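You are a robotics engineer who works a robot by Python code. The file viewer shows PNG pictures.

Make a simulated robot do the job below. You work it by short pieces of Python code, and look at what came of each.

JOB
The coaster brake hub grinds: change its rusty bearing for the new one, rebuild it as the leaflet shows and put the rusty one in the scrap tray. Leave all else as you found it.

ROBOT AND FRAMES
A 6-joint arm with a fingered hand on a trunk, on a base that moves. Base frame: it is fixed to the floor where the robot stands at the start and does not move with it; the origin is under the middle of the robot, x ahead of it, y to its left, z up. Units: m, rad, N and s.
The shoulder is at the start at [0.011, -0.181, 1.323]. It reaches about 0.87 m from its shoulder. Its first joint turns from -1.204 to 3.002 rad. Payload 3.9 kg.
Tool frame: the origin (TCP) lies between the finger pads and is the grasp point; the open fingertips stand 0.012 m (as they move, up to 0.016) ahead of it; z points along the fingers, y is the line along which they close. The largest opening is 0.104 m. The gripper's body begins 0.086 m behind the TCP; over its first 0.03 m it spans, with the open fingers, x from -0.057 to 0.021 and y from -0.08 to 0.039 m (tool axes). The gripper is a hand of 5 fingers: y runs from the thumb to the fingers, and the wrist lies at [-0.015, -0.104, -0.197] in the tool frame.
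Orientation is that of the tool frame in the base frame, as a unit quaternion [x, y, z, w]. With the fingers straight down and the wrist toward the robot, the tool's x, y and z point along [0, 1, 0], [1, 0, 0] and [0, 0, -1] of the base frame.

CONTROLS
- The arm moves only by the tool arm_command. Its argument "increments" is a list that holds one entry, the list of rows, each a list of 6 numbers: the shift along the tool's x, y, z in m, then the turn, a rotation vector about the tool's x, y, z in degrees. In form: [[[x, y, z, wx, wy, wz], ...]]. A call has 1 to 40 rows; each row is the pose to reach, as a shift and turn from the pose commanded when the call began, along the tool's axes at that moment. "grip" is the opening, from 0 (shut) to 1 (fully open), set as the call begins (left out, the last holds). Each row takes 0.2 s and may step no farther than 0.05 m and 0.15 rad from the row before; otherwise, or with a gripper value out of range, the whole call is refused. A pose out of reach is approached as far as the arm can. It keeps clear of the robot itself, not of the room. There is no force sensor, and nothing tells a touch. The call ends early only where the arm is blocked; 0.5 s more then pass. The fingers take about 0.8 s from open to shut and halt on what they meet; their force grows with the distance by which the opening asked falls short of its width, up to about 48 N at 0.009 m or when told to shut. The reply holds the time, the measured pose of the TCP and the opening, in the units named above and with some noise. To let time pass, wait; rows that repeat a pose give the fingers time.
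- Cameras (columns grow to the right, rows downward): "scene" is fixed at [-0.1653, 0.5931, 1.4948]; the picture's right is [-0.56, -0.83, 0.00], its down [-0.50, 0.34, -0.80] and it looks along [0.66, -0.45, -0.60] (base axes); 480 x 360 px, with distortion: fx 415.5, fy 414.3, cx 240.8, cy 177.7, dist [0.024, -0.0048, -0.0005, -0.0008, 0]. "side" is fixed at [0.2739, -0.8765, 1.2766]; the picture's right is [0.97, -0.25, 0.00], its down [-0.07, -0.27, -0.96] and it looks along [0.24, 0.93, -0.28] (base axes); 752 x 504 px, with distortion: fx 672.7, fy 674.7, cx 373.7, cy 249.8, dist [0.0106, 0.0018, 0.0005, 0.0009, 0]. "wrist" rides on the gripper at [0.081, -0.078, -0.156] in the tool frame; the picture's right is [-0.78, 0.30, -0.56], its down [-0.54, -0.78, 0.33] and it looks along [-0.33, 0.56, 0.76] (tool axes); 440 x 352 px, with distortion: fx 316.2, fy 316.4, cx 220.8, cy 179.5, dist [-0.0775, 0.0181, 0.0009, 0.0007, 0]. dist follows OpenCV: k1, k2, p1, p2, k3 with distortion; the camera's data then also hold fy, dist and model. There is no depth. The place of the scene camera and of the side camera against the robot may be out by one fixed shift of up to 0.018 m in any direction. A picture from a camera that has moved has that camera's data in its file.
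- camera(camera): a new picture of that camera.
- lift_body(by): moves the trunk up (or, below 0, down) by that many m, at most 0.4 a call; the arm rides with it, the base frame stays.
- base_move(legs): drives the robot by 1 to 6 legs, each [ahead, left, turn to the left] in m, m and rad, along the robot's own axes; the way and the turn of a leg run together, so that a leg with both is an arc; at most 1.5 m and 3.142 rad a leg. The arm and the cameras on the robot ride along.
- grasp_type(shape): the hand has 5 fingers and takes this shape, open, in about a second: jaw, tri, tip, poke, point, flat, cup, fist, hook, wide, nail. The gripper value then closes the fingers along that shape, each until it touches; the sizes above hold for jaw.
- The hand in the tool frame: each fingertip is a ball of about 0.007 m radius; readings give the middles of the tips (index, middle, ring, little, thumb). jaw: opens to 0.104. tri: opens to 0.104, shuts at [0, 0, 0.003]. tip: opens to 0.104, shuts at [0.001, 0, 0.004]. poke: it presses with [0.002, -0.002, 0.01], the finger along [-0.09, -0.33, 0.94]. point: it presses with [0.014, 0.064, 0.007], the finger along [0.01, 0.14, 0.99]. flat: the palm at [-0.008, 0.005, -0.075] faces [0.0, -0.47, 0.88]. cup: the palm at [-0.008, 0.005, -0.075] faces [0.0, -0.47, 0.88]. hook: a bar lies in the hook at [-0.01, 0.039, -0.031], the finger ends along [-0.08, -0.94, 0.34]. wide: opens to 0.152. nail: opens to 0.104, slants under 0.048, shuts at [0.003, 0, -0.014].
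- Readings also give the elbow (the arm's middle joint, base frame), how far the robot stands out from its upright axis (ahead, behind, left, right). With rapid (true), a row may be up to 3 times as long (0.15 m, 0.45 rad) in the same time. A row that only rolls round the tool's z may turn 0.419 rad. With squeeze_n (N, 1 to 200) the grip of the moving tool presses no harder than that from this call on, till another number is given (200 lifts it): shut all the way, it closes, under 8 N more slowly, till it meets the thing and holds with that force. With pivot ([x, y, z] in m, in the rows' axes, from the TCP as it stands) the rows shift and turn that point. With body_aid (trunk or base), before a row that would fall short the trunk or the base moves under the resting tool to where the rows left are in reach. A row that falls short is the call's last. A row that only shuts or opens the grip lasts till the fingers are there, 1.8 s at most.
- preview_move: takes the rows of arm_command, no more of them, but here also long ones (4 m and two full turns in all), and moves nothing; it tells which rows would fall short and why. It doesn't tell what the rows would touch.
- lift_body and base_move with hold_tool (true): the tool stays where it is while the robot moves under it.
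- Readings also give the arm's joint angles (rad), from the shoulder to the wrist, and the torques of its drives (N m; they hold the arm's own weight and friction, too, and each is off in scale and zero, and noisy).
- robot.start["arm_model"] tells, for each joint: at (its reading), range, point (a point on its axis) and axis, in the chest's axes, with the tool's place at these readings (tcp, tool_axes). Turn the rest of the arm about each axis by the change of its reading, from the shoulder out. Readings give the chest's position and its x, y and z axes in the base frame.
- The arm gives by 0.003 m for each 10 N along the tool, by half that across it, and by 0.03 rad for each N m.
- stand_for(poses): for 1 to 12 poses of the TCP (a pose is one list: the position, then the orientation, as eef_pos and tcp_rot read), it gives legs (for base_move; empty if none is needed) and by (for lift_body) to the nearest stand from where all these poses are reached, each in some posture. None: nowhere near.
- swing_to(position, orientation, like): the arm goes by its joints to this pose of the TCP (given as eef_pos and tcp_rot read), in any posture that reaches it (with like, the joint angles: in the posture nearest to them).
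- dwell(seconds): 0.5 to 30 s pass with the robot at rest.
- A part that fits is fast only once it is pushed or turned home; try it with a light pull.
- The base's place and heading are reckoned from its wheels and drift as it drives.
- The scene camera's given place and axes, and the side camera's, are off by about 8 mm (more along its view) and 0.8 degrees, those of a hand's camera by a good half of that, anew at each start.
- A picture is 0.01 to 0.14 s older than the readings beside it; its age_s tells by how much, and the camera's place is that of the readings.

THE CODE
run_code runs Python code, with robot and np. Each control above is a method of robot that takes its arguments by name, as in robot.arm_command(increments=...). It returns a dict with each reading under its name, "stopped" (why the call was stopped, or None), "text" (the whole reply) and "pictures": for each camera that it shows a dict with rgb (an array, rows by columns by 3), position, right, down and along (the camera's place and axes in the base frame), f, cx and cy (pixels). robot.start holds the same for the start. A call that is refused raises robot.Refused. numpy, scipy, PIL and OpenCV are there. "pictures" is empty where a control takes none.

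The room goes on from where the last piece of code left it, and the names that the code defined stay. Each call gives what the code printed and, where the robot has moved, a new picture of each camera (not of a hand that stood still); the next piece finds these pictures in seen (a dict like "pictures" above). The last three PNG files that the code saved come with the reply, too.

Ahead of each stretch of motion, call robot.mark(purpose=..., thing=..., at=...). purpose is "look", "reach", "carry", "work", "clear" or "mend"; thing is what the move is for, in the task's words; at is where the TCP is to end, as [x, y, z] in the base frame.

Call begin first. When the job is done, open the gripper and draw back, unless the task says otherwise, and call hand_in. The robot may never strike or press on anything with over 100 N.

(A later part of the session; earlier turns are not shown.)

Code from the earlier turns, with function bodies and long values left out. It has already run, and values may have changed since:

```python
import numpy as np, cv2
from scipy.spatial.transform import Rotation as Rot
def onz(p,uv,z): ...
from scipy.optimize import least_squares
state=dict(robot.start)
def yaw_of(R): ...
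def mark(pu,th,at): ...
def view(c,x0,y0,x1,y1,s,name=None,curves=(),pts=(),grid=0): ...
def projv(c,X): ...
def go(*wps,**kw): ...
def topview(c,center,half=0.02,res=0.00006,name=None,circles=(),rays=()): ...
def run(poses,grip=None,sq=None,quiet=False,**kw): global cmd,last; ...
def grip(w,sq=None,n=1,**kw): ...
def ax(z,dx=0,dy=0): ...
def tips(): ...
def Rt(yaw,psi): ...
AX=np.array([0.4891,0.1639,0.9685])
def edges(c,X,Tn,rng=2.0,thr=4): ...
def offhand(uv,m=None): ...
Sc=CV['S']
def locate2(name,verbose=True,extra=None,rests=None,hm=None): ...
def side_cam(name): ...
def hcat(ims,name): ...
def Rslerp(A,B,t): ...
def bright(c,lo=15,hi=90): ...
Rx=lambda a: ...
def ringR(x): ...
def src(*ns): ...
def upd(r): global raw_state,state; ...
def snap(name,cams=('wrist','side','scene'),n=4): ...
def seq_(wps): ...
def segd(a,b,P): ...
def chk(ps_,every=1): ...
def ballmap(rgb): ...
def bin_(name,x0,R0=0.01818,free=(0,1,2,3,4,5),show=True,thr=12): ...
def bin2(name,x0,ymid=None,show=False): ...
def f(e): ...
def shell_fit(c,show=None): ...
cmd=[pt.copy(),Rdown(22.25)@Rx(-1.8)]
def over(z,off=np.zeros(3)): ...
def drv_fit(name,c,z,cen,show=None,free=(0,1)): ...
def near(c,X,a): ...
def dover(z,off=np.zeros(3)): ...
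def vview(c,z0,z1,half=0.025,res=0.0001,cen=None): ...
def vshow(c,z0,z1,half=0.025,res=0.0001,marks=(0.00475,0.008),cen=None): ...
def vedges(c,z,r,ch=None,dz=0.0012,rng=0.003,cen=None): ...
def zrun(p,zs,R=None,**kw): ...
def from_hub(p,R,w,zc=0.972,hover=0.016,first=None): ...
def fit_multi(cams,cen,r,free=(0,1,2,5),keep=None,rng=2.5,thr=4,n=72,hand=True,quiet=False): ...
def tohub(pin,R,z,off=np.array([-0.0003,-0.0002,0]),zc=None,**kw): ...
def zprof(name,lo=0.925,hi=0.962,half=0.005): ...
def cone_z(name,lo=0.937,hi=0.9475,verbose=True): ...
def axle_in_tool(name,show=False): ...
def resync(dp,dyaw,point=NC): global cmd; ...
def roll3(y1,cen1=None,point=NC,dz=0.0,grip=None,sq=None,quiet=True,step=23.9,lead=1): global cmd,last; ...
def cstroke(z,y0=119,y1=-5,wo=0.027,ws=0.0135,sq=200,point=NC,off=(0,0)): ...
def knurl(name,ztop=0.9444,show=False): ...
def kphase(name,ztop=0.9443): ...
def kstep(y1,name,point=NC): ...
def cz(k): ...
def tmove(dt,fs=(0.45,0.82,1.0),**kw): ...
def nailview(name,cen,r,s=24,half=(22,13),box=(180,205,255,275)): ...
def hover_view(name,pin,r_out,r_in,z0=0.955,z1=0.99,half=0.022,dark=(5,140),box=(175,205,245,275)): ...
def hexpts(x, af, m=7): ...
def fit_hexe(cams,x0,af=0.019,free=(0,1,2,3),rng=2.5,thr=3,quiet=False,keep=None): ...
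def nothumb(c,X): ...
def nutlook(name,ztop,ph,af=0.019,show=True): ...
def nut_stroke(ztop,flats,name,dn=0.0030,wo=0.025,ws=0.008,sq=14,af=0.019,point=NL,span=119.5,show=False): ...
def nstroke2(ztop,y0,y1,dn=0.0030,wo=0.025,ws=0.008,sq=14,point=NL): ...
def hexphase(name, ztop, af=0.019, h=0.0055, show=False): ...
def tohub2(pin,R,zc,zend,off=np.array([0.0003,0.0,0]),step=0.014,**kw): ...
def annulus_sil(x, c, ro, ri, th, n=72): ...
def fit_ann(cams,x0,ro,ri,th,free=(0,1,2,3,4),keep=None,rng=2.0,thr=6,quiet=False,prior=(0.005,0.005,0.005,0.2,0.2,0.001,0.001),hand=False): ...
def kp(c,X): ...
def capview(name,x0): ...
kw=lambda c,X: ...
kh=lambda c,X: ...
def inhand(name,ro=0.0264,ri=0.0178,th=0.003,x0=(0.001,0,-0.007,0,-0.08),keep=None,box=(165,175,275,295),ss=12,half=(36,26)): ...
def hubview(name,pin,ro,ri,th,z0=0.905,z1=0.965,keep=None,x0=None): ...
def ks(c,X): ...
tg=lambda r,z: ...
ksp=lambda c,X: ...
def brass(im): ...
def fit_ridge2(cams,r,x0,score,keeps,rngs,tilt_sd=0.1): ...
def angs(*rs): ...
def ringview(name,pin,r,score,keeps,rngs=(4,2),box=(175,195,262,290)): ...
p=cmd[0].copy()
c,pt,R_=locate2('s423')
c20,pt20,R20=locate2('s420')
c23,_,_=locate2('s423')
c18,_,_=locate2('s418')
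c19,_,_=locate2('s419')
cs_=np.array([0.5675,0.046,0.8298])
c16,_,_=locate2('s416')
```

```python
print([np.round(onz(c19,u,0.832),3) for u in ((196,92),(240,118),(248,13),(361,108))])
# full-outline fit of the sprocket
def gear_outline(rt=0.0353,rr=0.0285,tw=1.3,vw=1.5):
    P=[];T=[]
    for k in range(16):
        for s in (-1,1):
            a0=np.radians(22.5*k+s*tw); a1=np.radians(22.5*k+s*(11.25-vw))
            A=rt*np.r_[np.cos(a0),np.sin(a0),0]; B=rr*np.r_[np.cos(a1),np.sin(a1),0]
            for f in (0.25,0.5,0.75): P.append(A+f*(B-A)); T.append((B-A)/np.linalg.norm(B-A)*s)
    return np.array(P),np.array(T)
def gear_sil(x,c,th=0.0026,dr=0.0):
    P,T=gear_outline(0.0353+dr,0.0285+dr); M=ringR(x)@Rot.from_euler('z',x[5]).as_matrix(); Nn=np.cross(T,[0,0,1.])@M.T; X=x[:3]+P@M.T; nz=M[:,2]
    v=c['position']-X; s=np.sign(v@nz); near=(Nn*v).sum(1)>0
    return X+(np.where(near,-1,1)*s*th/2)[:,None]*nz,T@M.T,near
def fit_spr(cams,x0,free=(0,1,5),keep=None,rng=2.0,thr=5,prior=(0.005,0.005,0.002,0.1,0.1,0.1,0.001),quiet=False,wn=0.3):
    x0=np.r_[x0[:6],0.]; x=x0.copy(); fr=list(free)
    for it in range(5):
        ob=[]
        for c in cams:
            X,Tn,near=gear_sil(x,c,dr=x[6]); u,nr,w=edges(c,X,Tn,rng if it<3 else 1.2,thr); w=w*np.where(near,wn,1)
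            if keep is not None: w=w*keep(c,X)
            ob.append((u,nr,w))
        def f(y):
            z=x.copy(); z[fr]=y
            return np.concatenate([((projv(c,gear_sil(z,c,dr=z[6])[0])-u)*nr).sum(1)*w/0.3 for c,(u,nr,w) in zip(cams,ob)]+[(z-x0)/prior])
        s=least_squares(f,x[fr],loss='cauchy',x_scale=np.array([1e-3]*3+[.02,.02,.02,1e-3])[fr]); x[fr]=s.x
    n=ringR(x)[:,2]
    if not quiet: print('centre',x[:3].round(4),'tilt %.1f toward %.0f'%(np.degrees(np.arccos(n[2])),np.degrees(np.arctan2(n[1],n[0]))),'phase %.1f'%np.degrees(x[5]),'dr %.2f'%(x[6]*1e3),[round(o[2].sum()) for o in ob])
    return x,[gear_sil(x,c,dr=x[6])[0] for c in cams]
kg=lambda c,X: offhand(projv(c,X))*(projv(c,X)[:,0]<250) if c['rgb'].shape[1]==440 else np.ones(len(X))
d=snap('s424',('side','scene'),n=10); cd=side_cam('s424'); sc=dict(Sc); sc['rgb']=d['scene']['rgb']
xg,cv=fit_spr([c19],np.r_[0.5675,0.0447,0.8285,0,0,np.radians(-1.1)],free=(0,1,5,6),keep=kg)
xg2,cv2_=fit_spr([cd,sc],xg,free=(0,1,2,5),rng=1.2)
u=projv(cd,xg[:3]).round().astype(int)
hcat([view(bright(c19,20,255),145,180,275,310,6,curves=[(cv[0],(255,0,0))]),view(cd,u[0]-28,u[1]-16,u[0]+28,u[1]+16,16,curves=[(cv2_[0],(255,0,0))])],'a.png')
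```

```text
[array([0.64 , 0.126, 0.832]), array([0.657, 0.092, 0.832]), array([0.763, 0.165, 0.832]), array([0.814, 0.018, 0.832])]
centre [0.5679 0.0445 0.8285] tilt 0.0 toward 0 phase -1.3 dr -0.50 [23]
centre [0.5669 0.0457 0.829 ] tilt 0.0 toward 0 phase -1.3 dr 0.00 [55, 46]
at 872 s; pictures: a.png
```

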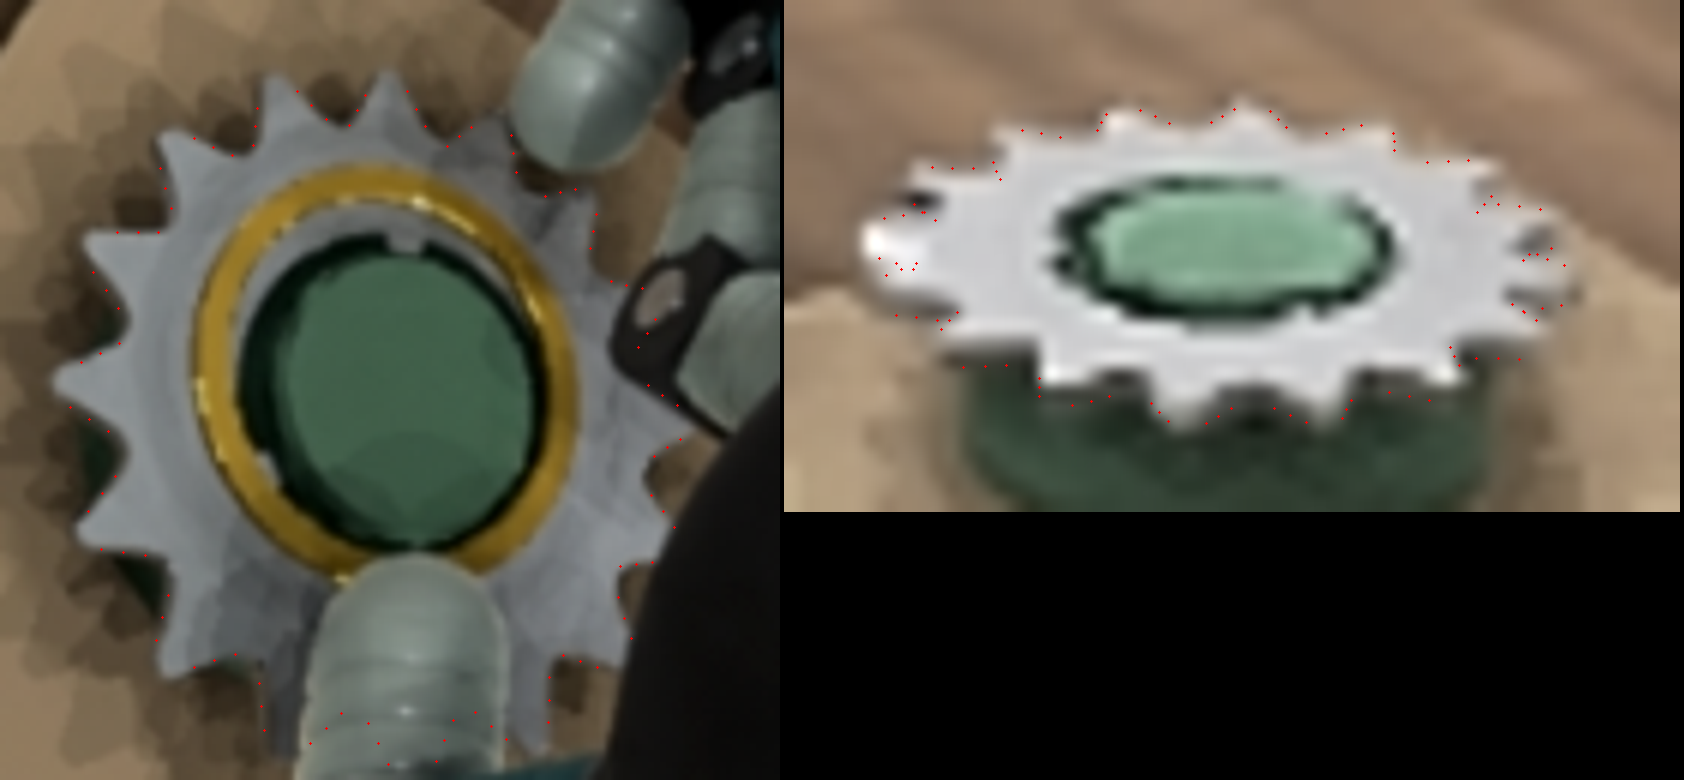

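```python
Rg=Rt(10,4)@Rx(-0.8); pg=np.array([0.0003,-0.0007,0.0035]); G0=np.array([0.5671,0.0454,0.8287])
pe=G0-Rg@pg-np.array([0.0015,0.0012,0.0]); print(pe)
mark('reach','sprocket',pe)
p0=cmd[0].copy(); v=pe[:2]-p0[:2]; v/=np.linalg.norm(v)
go((np.r_[p0[:2],0.935],cmd[1],0.015),(np.r_[p0[:2],0.967],cmd[1],0.02),(np.r_[p0[:2]+v*0.02,0.975],cmd[1],0.025),(np.r_[p0[:2]+v*0.075,0.965],Rslerp(cmd[1],Rg,0.4),0.04),(np.r_[pe[:2]-v*0.008,0.89],Rg,0.047),quiet=True)
upd(robot.grasp_type(shape='tip'))
go((pe+[0,0,0.035],Rg,0.025),(pe+[0,0,0.014],Rg,0.012),grip=0.076,sq=200)
def sprview(name,x0,free=(0,1,5),z=None):
    d=snap(name,n=8); c,pt,R_=locate2(name); cd=side_cam(name)
    x,cv=fit_spr([c],x0,free=free,keep=kg); print('in tool',(R_.T@(x[:3]-pt)*1e3).round(1),'valley-yaw %.1f'%((np.degrees(x[5])+11.25-yaw_of(R_)+11.25)%22.5-11.25))
    ft=np.array(state['fingertips']); cu=[]
    for i in (0,4):
        q=pt+R_@ft[i]; cu.append((np.array([q+0.007*(np.cos(a)*cd['right']+np.sin(a)*cd['down']) for a in np.linspace(0,6.28,24)]),(0,255,255)))
    u=projv(cd,x[:3]).round().astype(int)
    hcat([view(bright(c,20,255),140,160,280,330,5,curves=[(cv[0],(255,0,0))]),view(cd,u[0]-38,u[1]-28,u[0]+38,u[1]+18,12,curves=cu+[(gear_sil(x,cd)[0],(255,0,0))])],'a.png'); return c,pt,R_,cd,x
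c,pt,R_,cd,x=sprview('s425',np.r_[G0,0,0,np.radians(-1.3)])
```

```text
[0.5663 0.0438 0.8322]
t876.2 [0.5675 0.0444 0.845 ] yaw 10.1 err [ 1.2  0.7 -1.2] [-0.05 -0.11  0.19] w74.8 I [ 0.2 40.3  4.6] T [  1.7 -42.2   4. ] 
s425 true [0.5688 0.0453 0.8453] yaw 10.19 -cmd [ 2.5  1.5 -0.9] sd [0.46 0.21 0.55] 1 0
centre [0.5674 0.0446 0.8287] tilt 0.0 toward 0 phase -1.7 dr 0.00 [21]
in tool [-1.6 -1.8 16.5] valley-yaw -0.7
at 876 s; pictures: scene, wrist, side, a.png
```

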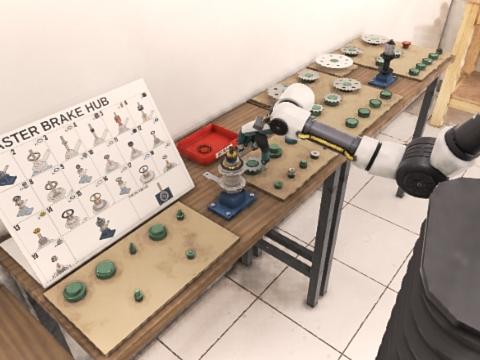

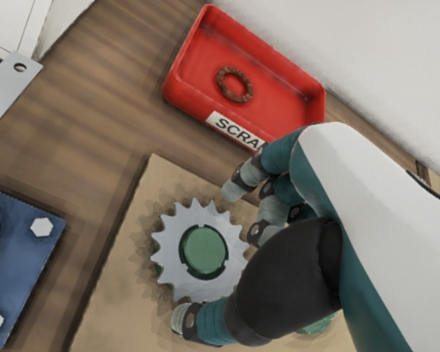

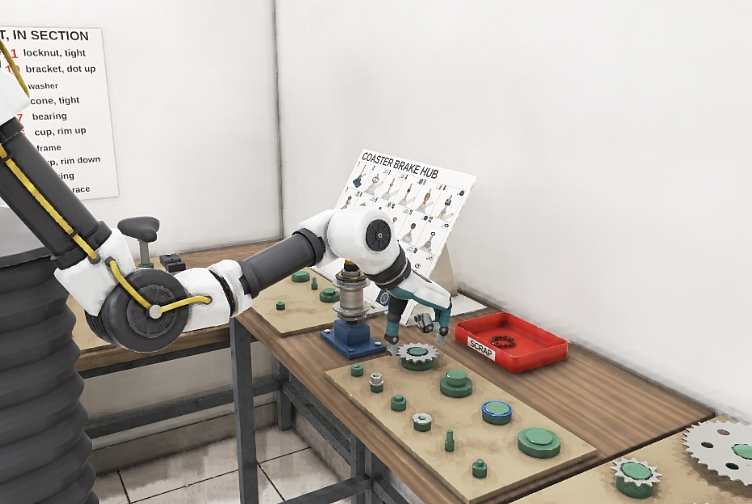

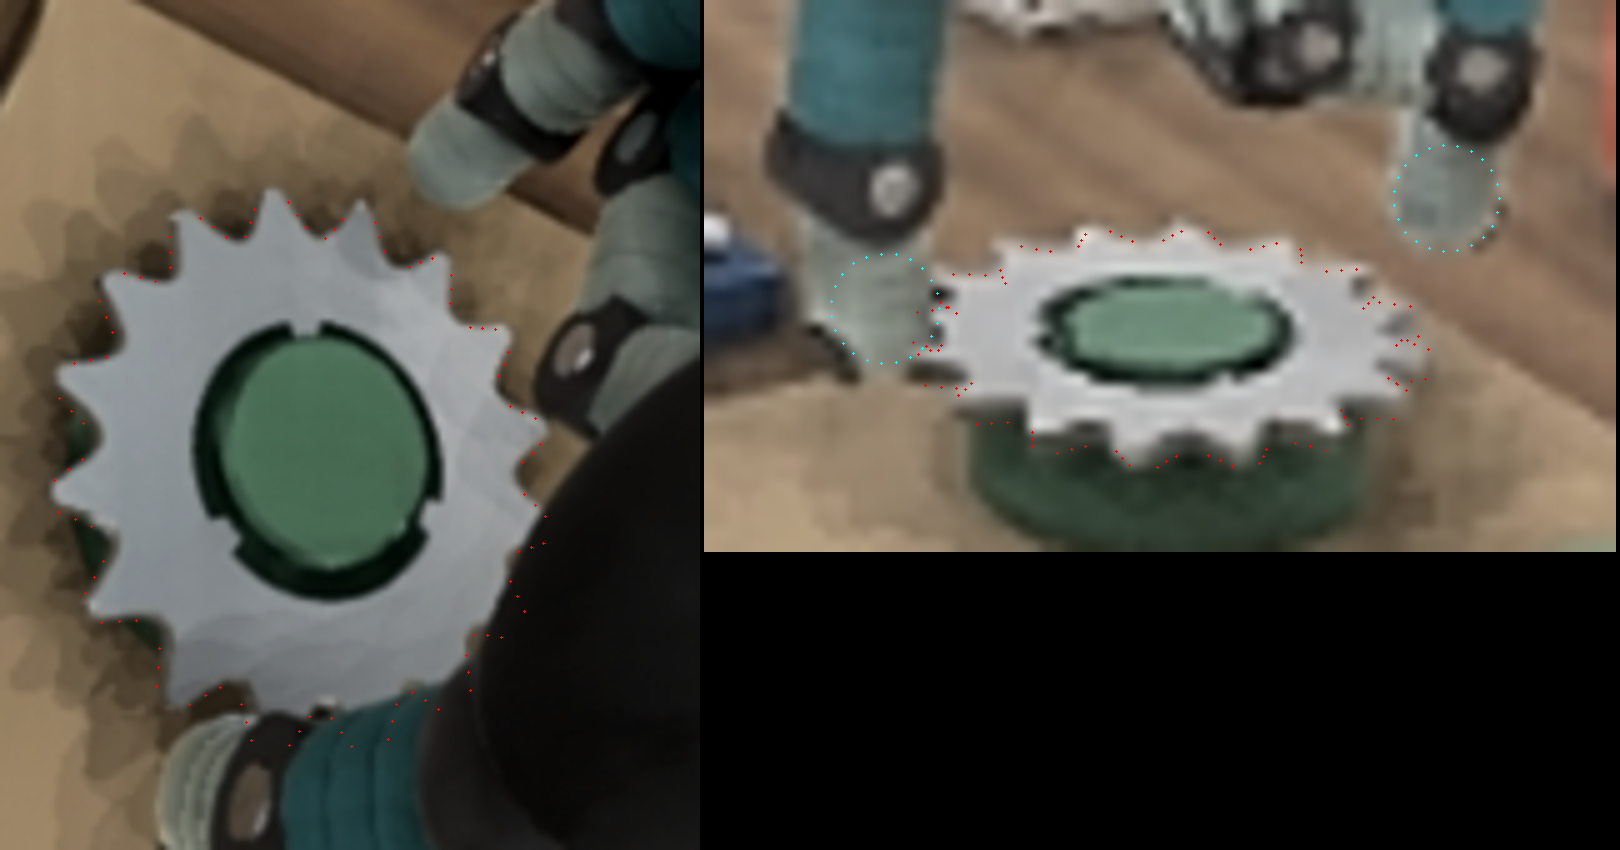

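```python
dl=cmd[1]@np.array([-0.0019,-0.0011,0.0133]); p0=cmd[0].copy(); R1=Rt(9.5,4)@Rx(-0.6)
run([(p0+dl*[1,1,0.4],R1),(p0+dl*[1,1,0.8],R1),(p0+dl,R1)])
c,pt,R_,cd,x=sprview('s426',x); tips()
```

```text
t877.2 [0.5665 0.0447 0.8323] yaw 9.6 err [ 0.9  2.  -0.5] [ 0.02 -0.43  0.19] w76.7 I [ 0.  44.8  3.7] T [  0.7 -46.3   2.7] 
s426 true [0.568  0.045  0.8329] yaw 9.66 -cmd [2.4 2.3 0.1] sd [0.49 0.19 0.57] 1 0
centre [0.5672 0.0448 0.8287] tilt 0.0 toward 0 phase -1.4 dr 0.00 [18]
in tool [-0.3 -0.8  4.1] valley-yaw 0.2
tips [[0.0, 44.8, 3.7], [-8.2, -3.7, -46.8], [0.7, -46.3, 2.7]] tau [16.24, 3.71, -0.12, 6.36, -0.92, 0.99, 0.04]
at 877 s; pictures: scene, wrist, side, a.png
```

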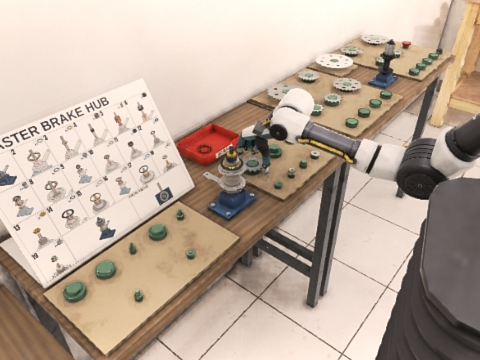

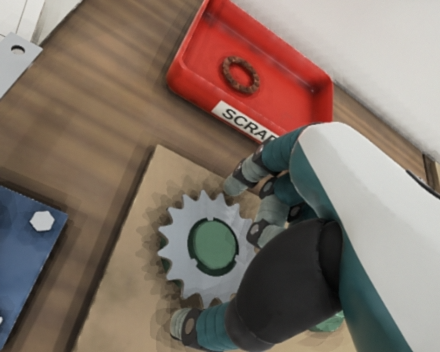

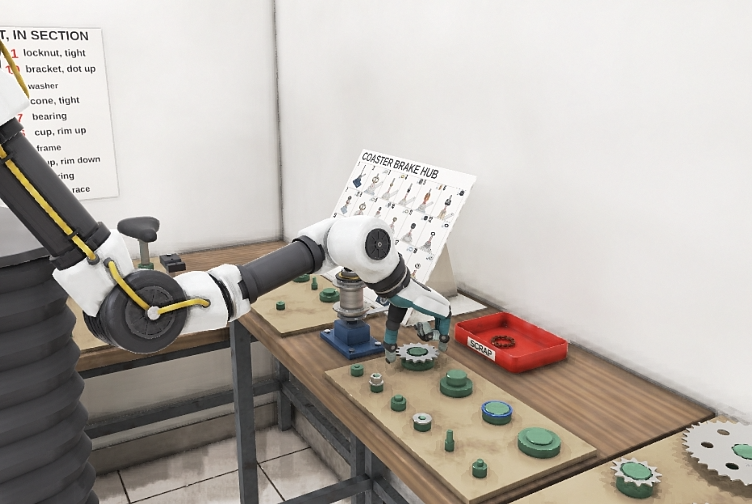

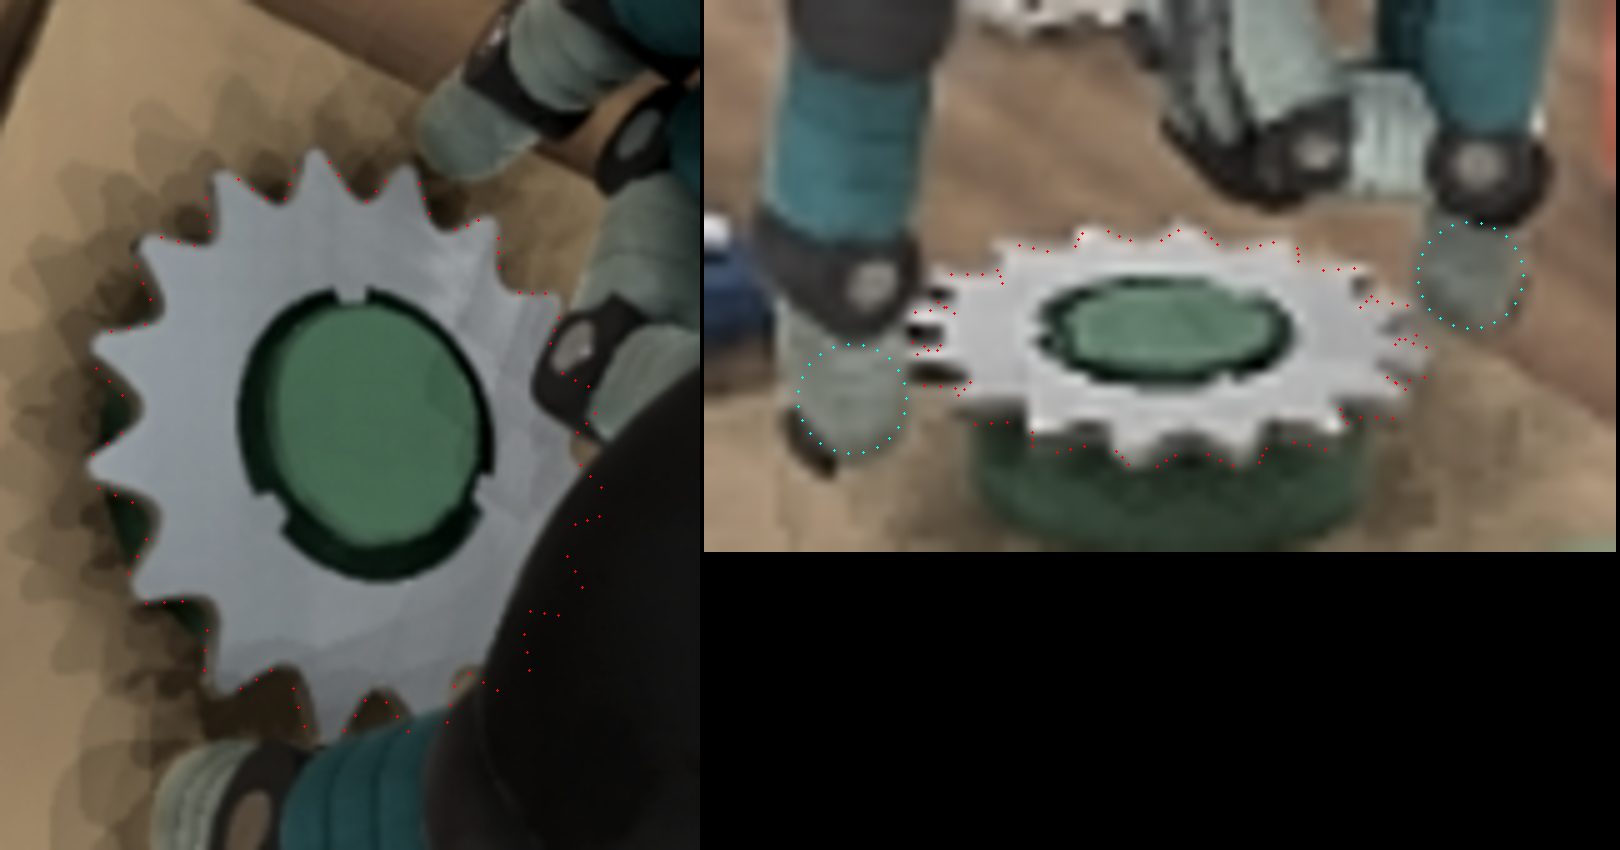

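```python
run([(cmd[0]+[0,0,-0.0004],cmd[1])],grip=0.058,sq=7); tips()
c,pt,R_,cd,x=sprview('s427',x,free=(0,1,2,3,4,5))
```

```text
t878.6 [0.5666 0.0449 0.8309] yaw 9.7 err [ 1.   2.2 -1.5] [ 0.08 -0.33  0.24] w64.7 I [ 0.3 37.8  4.4] T [ -0.5 -39.6   3.1] 
tips [[0.3, 37.8, 4.4], [-9.3, -3.9, -52.1], [-0.5, -39.6, 3.1]] tau [17.15, 3.69, -0.18, 6.14, -0.86, 0.89, 0.02]
s427 true [0.5689 0.0449 0.8309] yaw 9.68 -cmd [ 3.3  2.2 -1.4] sd [0.46 0.18 0.52] 1 0
centre [0.5693 0.0437 0.8267] tilt 3.6 toward 24 phase -1.2 dr 0.00 [20]
in tool [-1.5  0.1  4.2] valley-yaw 0.4
at 879 s; pictures: scene, wrist, side, a.png
```

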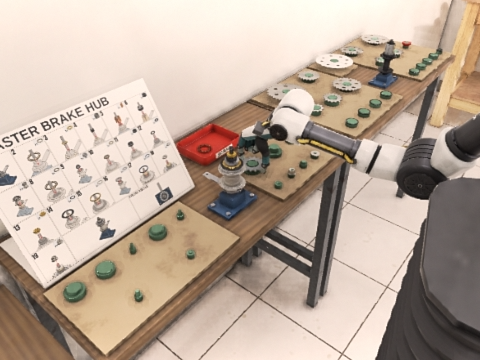

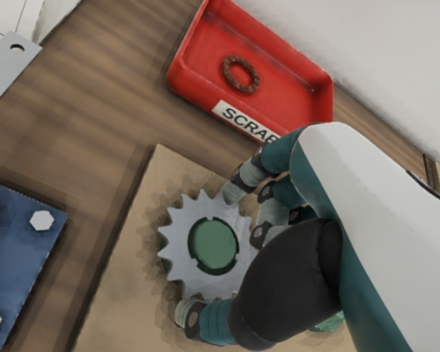

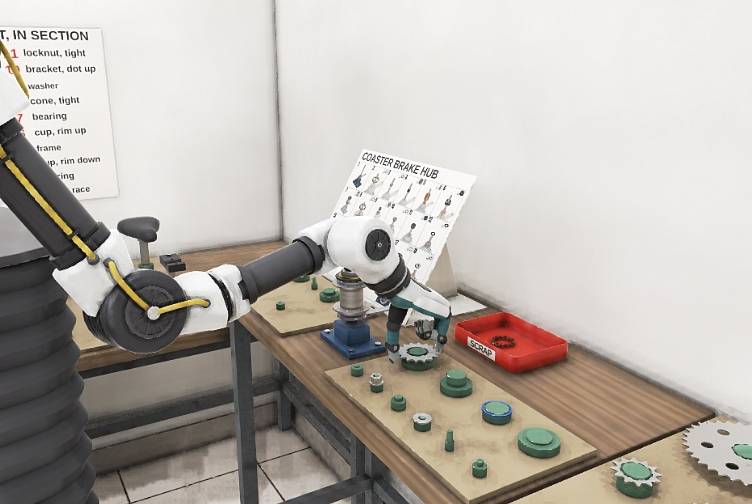

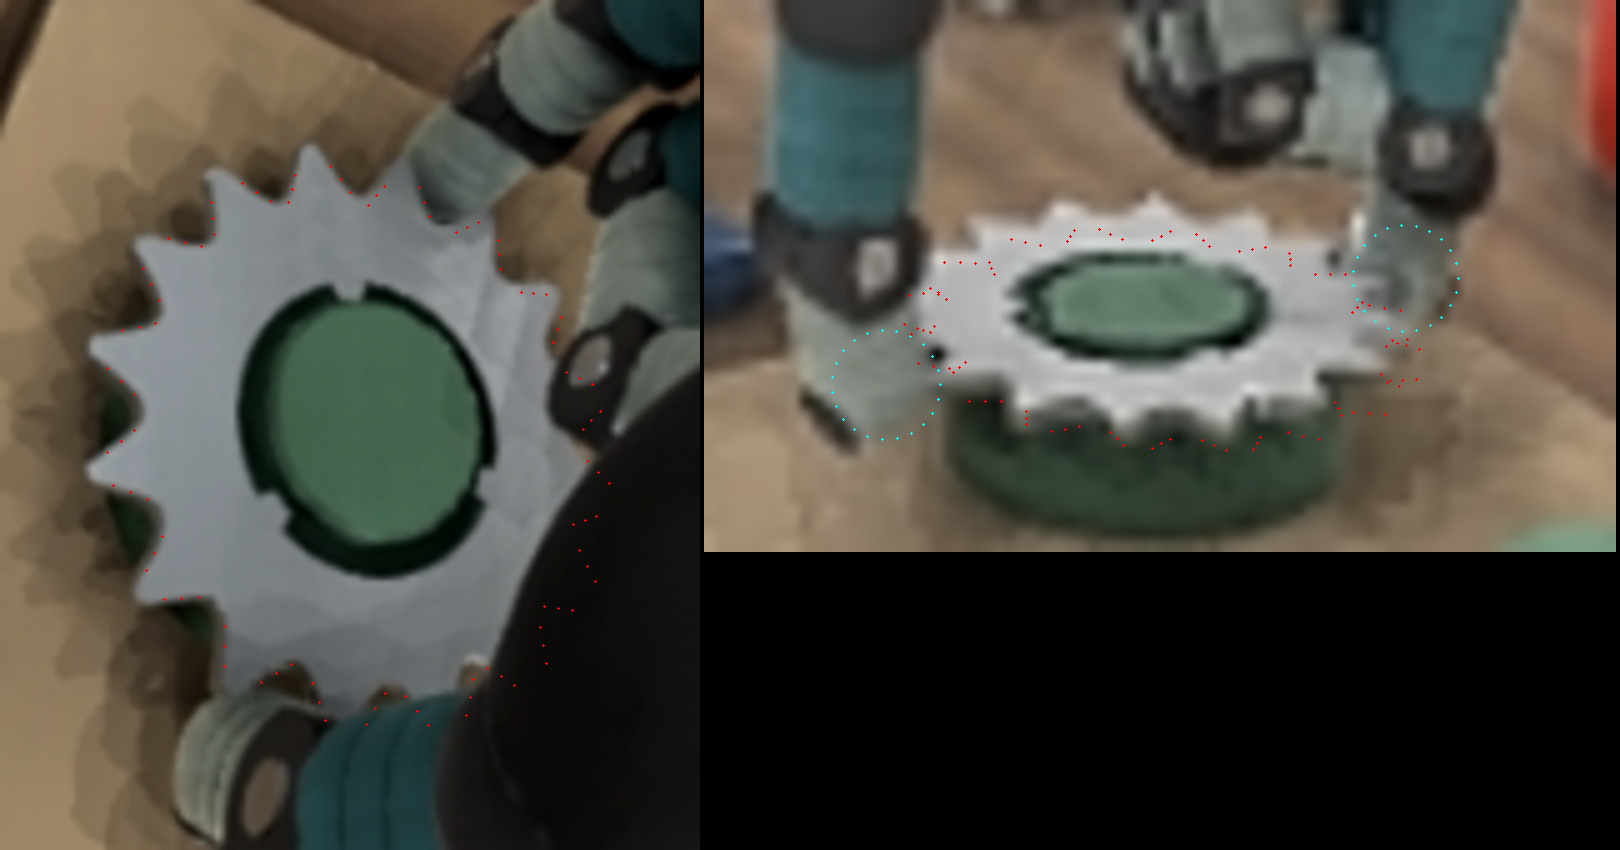

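```python
mark('carry','sprocket',ax(0.931))
p=cmd[0].copy(); zrun(p,[p[2]+0.004,p[2]+0.012,p[2]+0.024])
def spr_sil(x,c,th=0.0026,ri=0.0175):
    X,T,near=gear_sil(x,c,th,dr=x[6]-0.0003)
    M=ringR(x)@Rot.from_euler('z',x[5]).as_matrix(); a=np.radians([b+42+120*k for k in range(3) for b in np.linspace(14,106,16)])
    e=np.c_[np.cos(a),np.sin(a),0*a]@M.T; Th=np.c_[-np.sin(a),np.cos(a),0*a]@M.T; nz=M[:,2]; v=c['position']-x[:3]; s=np.sign(nz@v); nr_=(e@v>0)
    I=x[:3]+(ri+x[7])*e+np.where(nr_,1,-1)[:,None]*s*th/2*nz
    # top-face edges where the side wall is seen (dark), silhouettes elsewhere
    return np.r_[X,I],np.r_[T,Th],np.r_[near,~nr_]
def fit_spr2(cams,x0,free=(0,1,2,3,4,5),keep=None,rng=2.0,thr=5,prior=(0.005,0.005,0.002,0.1,0.1,0.1,0.0005,0.0005),quiet=False,wn=0.3,hole=1.0):
    x0=np.r_[x0[:6],0.,0.]; x=x0.copy(); fr=list(free)
    for it in range(6):
        ob=[]
        for c in cams:
            X,Tn,near=spr_sil(x,c); u,nr,w=edges(c,X,Tn,(rng if c['rgb'].shape[1]==440 else rng*0.6) if it<4 else 1.0,thr); w=w*np.where(near,wn,1); w[96:]*=hole
            if keep is not None: w=w*keep(c,X)
            ob.append((u,nr,w))
        def f(y):
            z=x.copy(); z[fr]=y
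            return np.concatenate([((projv(c,spr_sil(z,c)[0])-u)*nr).sum(1)*w/0.3 for c,(u,nr,w) in zip(cams,ob)]+[(z-x0)/prior])
        s=least_squares(f,x[fr],loss='cauchy',x_scale=np.array([1e-3]*3+[.02,.02,.02,1e-3,1e-3])[fr]); x[fr]=s.x
    n=ringR(x)[:,2]
    if not quiet: print('centre',x[:3].round(4),'tilt %.1f toward %.0f'%(np.degrees(np.arccos(n[2])),np.degrees(np.arctan2(n[1],n[0]))),'phase %.1f'%np.degrees(x[5]),'dr',(x[6:]*1e3).round(2),[round(o[2].sum()) for o in ob])
    return x,[spr_sil(x,c)[0] for c in cams]
def kg2(c,X):
    uv=projv(c,X)
    if c['rgb'].shape[1]==440: return ((uv[:,0]<246)&(uv[:,1]<292)&~((uv[:,0]>220)&(uv[:,1]<207))&(uv[:,0]<256-(uv[:,1]-250)*0.45))*1.0
    return np.ones(len(X))
def sprview2(name,pin,phase,tilt=(0,0),keep=kg2,hole=1.0):
    d=snap(name,n=8); c,pt,R_=locate2(name); cd=side_cam(name); x0=np.r_[pt+R_@pin,tilt,np.radians(phase)]
    x,cv=fit_spr2([c],x0,free=(0,1,3,4,5),keep=keep,hole=hole); print(' in tool',(R_.T@(x[:3]-pt)*1e3).round(1))
    x,cv=fit_spr2([c,cd],x,keep=keep,hole=hole); print(' in tool',(R_.T@(x[:3]-pt)*1e3).round(1),'-ax',((x[:2]-AX[:2])*1e3).round(2))
    u=projv(cd,x[:3]).round().astype(int)
    hcat([view(bright(c,20,255),145,170,275,320,5,curves=[(cv[0],(255,0,0))]),view(cd,u[0]-36,u[1]-24,u[0]+36,u[1]+18,13,curves=[(cv[1],(255,0,0))])],'a.png'); return c,pt,R_,cd,x
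c,pt,R_,cd,x=sprview2('s428',np.array([0,-0.0008,0.003]),-1.3)
```

```text
t879.6 [0.568  0.045  0.8556] yaw 9.6 err [ 2.4  2.4 -0.7] [ 0.01 -0.49  0.11] w65.2 I [ 0.3 37.8  4.4] T [ -0.5 -39.6   3.1] 
s428 true [0.5677 0.0452 0.8562] yaw 9.63 -cmd [ 2.1  2.6 -0.2] sd [0.4  0.22 0.58] 2 0
centre [0.5673 0.0453 0.8532] tilt 3.7 toward 115 phase -0.6 dr [0. 0.] [52]
 in tool [-0.  -0.4  3. ]
centre [0.5672 0.0455 0.8525] tilt 0.5 toward 96 phase 0.1 dr [0. 0.] [52, 81]
 in tool [ 0.1 -0.5  3.7] -ax [  78.11 -118.41]
at 880 s; pictures: scene, wrist, side, a.png
```

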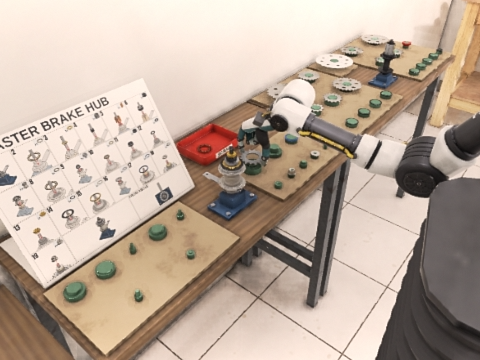

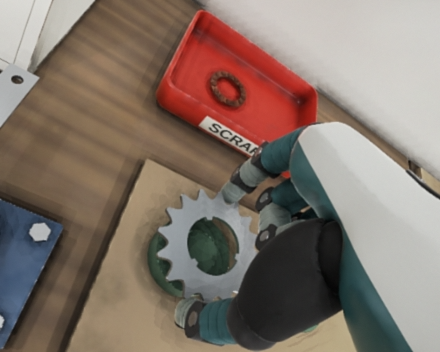

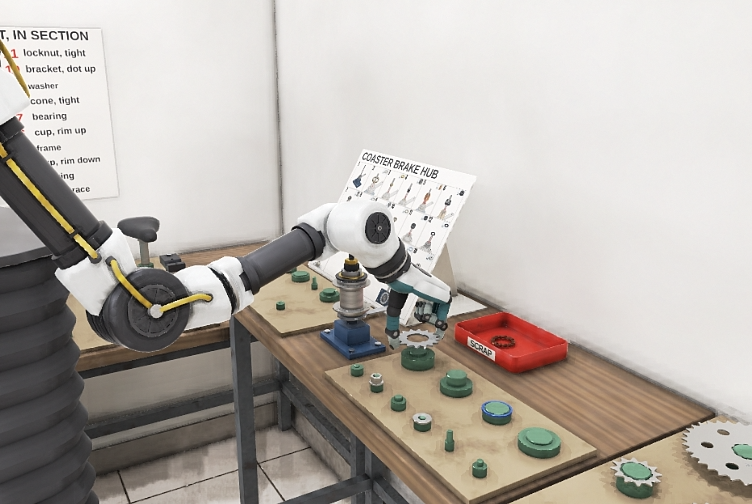

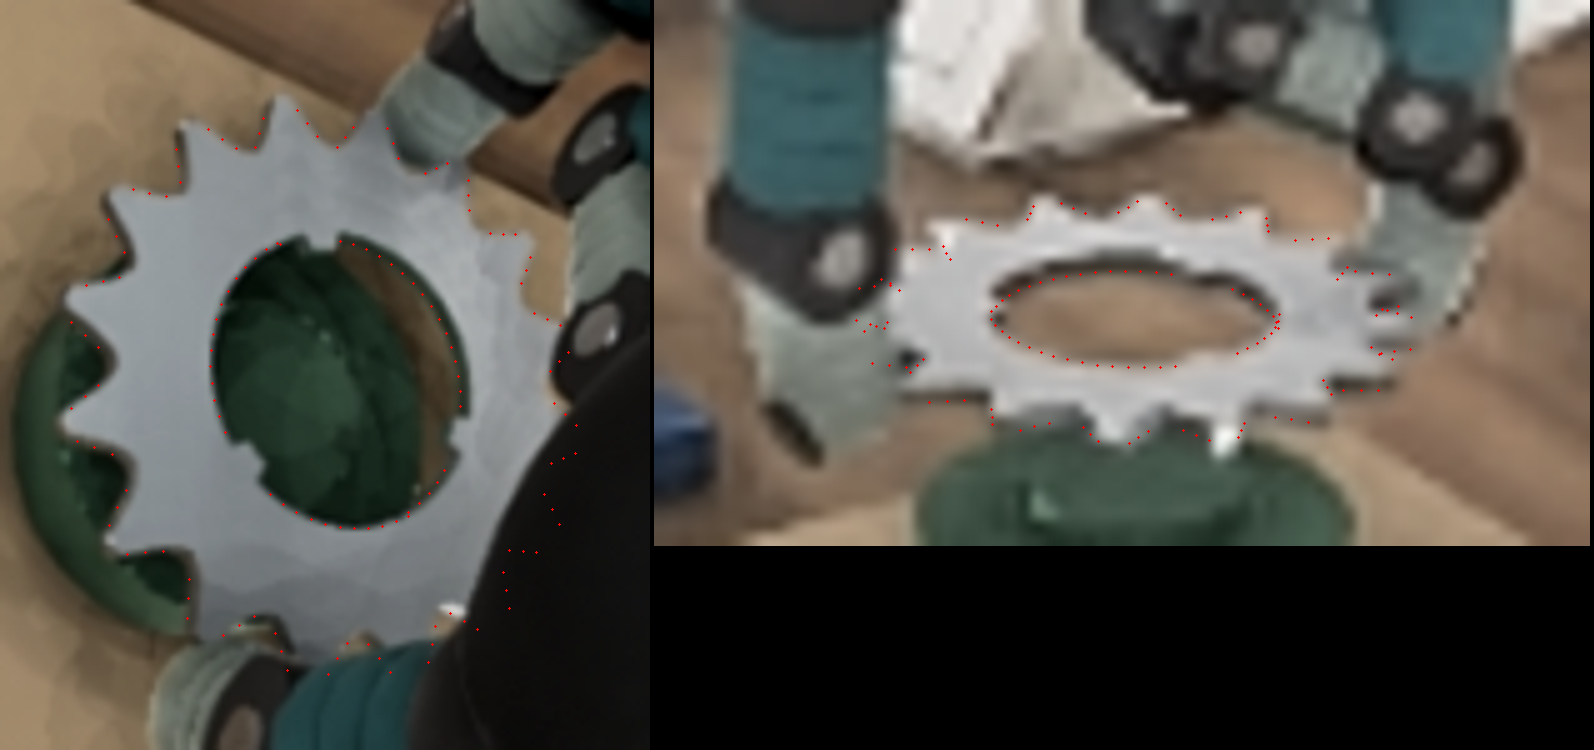

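```python
pin=np.array([0.0001,-0.0005,0.0035]); R=Rt(26.8,4)@Rx(-0.6)
off=np.array([0.0018,0.0019,0])
pe=np.r_[(ax(0)-R@pin)[:2],0.9520]-off; p0=cmd[0].copy(); v=p0[:2]-pe[:2]; v/=np.linalg.norm(v); zc=0.982
go((p0+np.r_[-v*0.004,0.022],Rslerp(cmd[1],R,0.1),0.023),(np.r_[pe[:2]+v*0.095,zc-0.025],Rslerp(cmd[1],R,0.55),0.032),(np.r_[pe[:2]+v*0.065,zc],Rslerp(cmd[1],R,0.8),0.04),(np.r_[pe[:2]+v*0.015,zc+0.001],R,0.026),(np.r_[pe[:2]+v*0.002,zc],R,0.015),(np.r_[pe[:2],zc-0.005],R,0.01),(pe,R,0.013))
def kg3(c,X):
    o=kg2(c,X); 
    if c['rgb'].shape[1]!=440: o=o*((np.abs((X-ax(0))@c['right'])>0.014)|((X-ax(0))@np.r_[c['along'][:2],0]<0))*((X-ax(0))@c['right']>-0.024)
    return o
c,pt,R_,cd,x=sprview2('s429',pin,16.5,keep=kg3)
```

```text
t882.2 [0.4882 0.1636 0.9504] yaw 26.9 err [ 0.3  1.7 -1.6] [-0.43 -0.04  0.19] w63.9 I [ 0.5 39.1  3.8] T [  0.  -40.5   3.3] 
s429 true [0.4896 0.1637 0.9507] yaw 26.93 -cmd [ 1.7  1.8 -1.3] sd [0.25 0.2  0.27] 17 2
centre [0.4893 0.1643 0.9472] tilt 1.5 toward 54 phase 16.5 dr [0. 0.] [53]
 in tool [ 0.4 -0.   3.5]
centre [0.4892 0.1643 0.9474] tilt 1.6 toward 64 phase 16.5 dr [0. 0.] [53, 57]
 in tool [ 0.5 -0.1  3.3] -ax [0.12 0.42]
at 882 s; pictures: scene, wrist, side, a.png
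```

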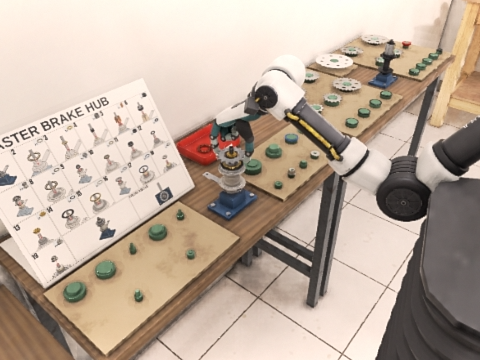

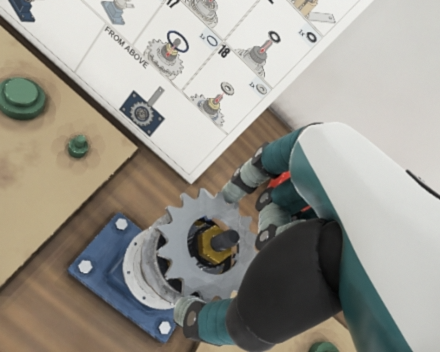

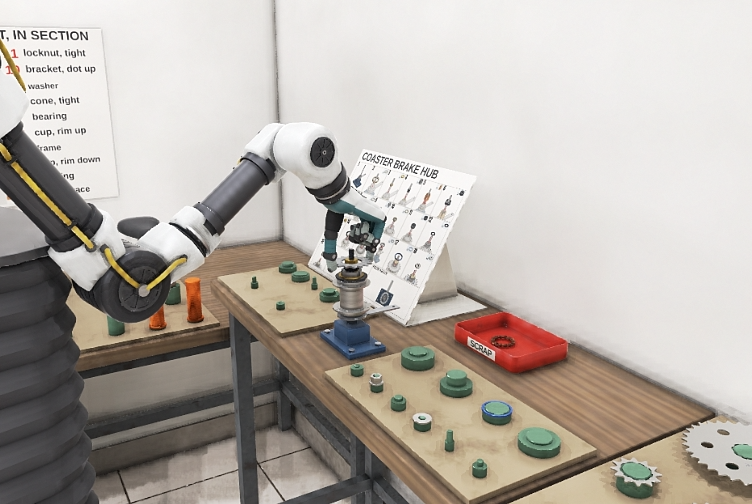

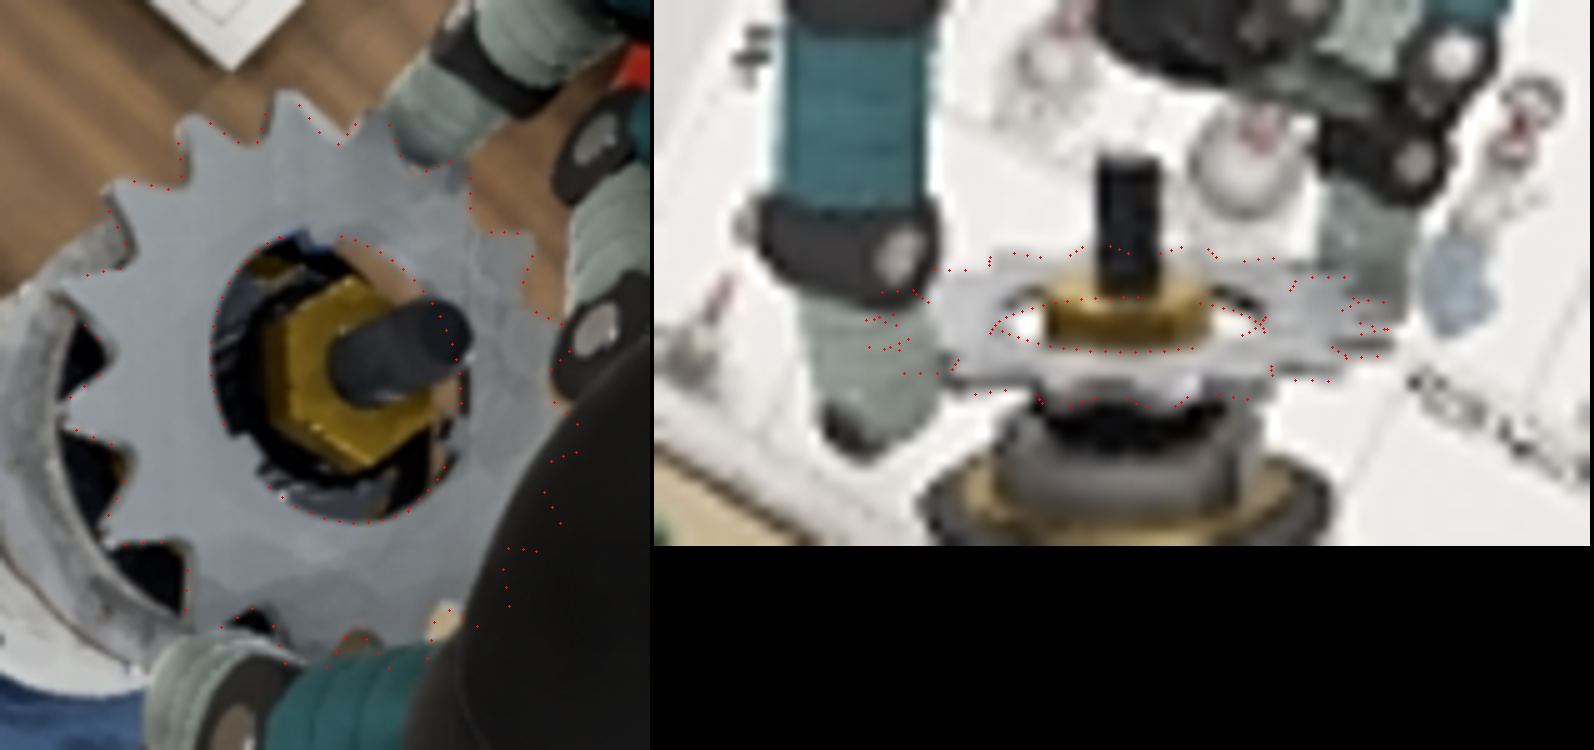

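```python
p=cmd[0]+[-0.0006,-0.0007,0]
zrun(p,[p[2]-0.003,p[2]-0.007,p[2]-0.010,p[2]-0.0118])
c,pt,R_,cd,x=sprview2('s430',pin,16.5,keep=kg3)
hcat([topview(bright(c,5,200),np.r_[AX[:2],0.9355],half=0.024,res=0.00007,circles=(0.0172,),rays=(58.5,178.5,298.5))],'b.png')
```

```text
t883.3 [0.4876 0.1629 0.9389] yaw 27.0 err [ 0.4  1.7 -1.3] [-0.23 -0.02  0.2 ] w64.7 I [ 0.5 39.1  3.8] T [ -0.8 -40.2   2.7] 
s430 true [0.4892 0.1632 0.9394] yaw 26.93 -cmd [ 1.9  2.  -0.8] sd [0.25 0.17 0.26] 16 2
centre [0.4889 0.1632 0.9359] tilt 1.7 toward -16 phase 17.6 dr [0. 0.] [48]
 in tool [-0.1 -0.2  3.5]
centre [0.4888 0.1632 0.9362] tilt 1.5 toward -9 phase 17.7 dr [0. 0.] [47, 54]
 in tool [-0.  -0.3  3.2] -ax [-0.25 -0.71]
at 883 s; pictures: scene, wrist, side, a.png, b.png
```

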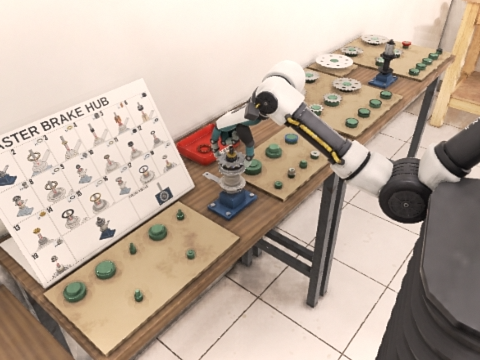

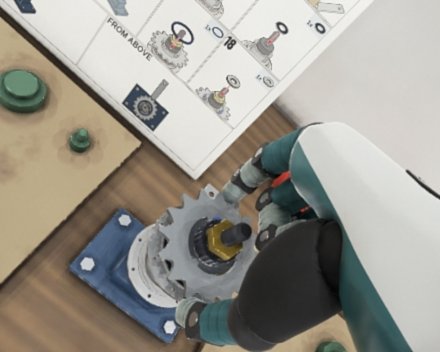

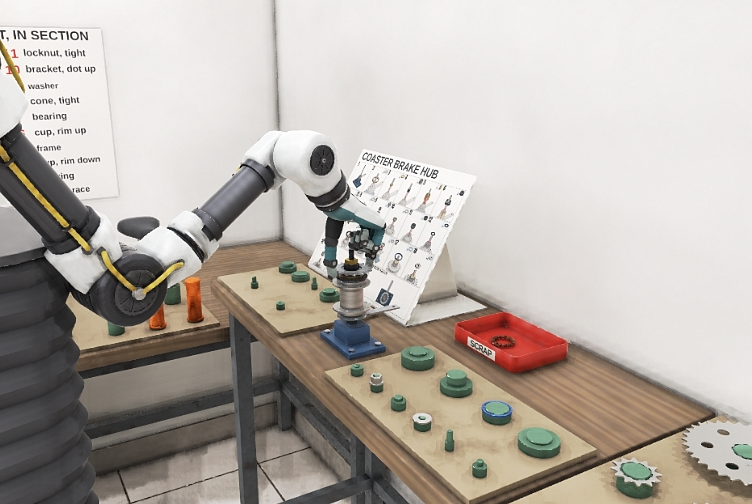

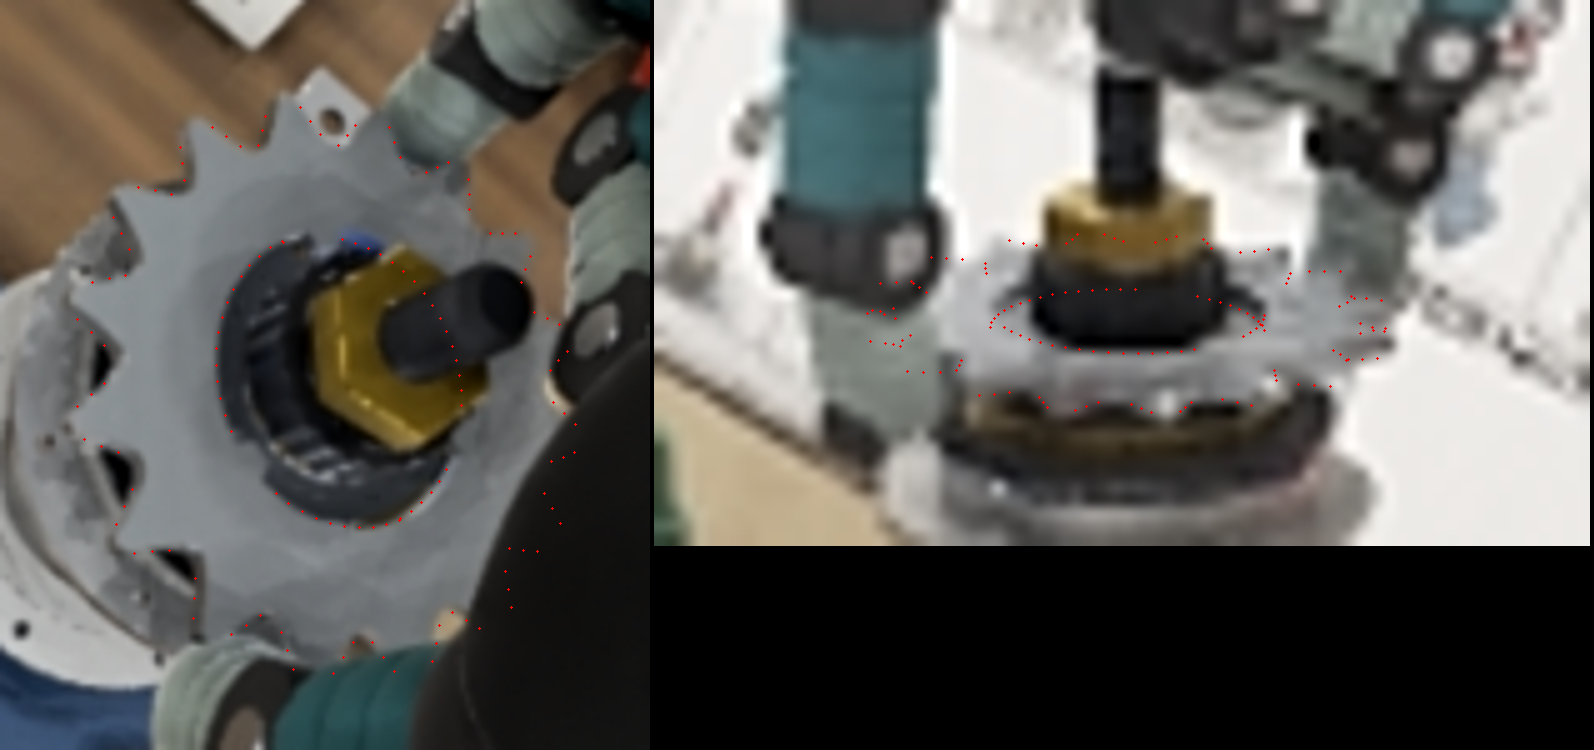

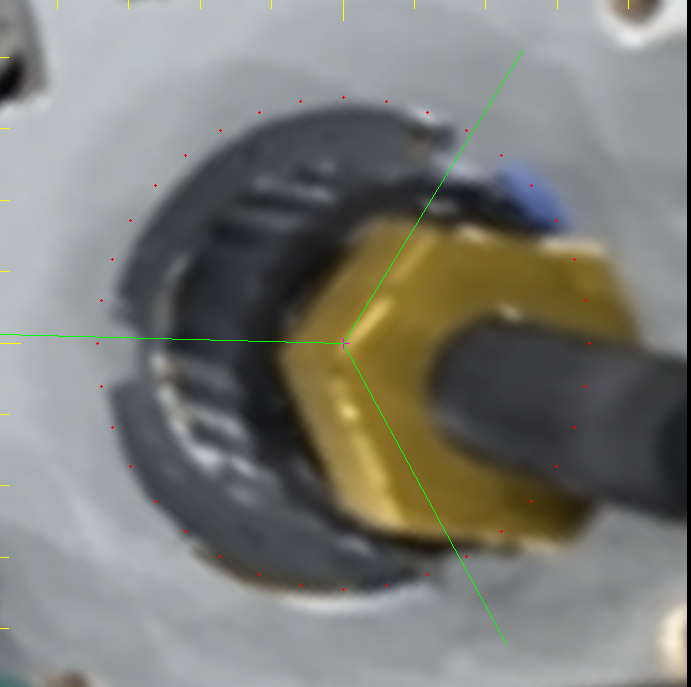

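```python
p=cmd[0]+[-0.0001,0.0004,0]; R1=Rt(26.3,4)@Rx(-0.9)
zrun(p,[p[2]-0.001,p[2]-0.0022,p[2]-0.0034,p[2]-0.0046],R=R1); tips()
c,pt,R_,cd,x=sprview2('s431',pin,16.5,keep=kg3,hole=0.3)
```

```text
t884.2 [0.4886 0.1639 0.9348] yaw 26.4 err [ 1.5  2.3 -0.8] [-0.05  0.04  0.17] w64.8 I [ 0.5 39.1  3.8] T [ -0.8 -40.2   2.7] 
tips [[0.5, 39.1, 3.8], [-9.5, -3.2, -59.5], [-0.8, -40.2, 2.7]] tau [16.94, -0.61, -0.25, 5.72, -0.55, 1.02, 0.03]
s431 true [0.4884 0.1639 0.9355] yaw 26.41 -cmd [ 1.2  2.3 -0.1] sd [0.23 0.19 0.32] 16 2
centre [0.4883 0.1637 0.932 ] tilt 3.1 toward 95 phase 17.0 dr [0. 0.] [24]
 in tool [-0.4 -0.2  3.5]
centre [0.4885 0.1638 0.9315] tilt 2.4 toward 106 phase 17.4 dr [0. 0.] [23, 38]
 in tool [-0.4 -0.   4. ] -ax [-0.59 -0.12]
at 884 s; pictures: scene, wrist, side, a.png
```

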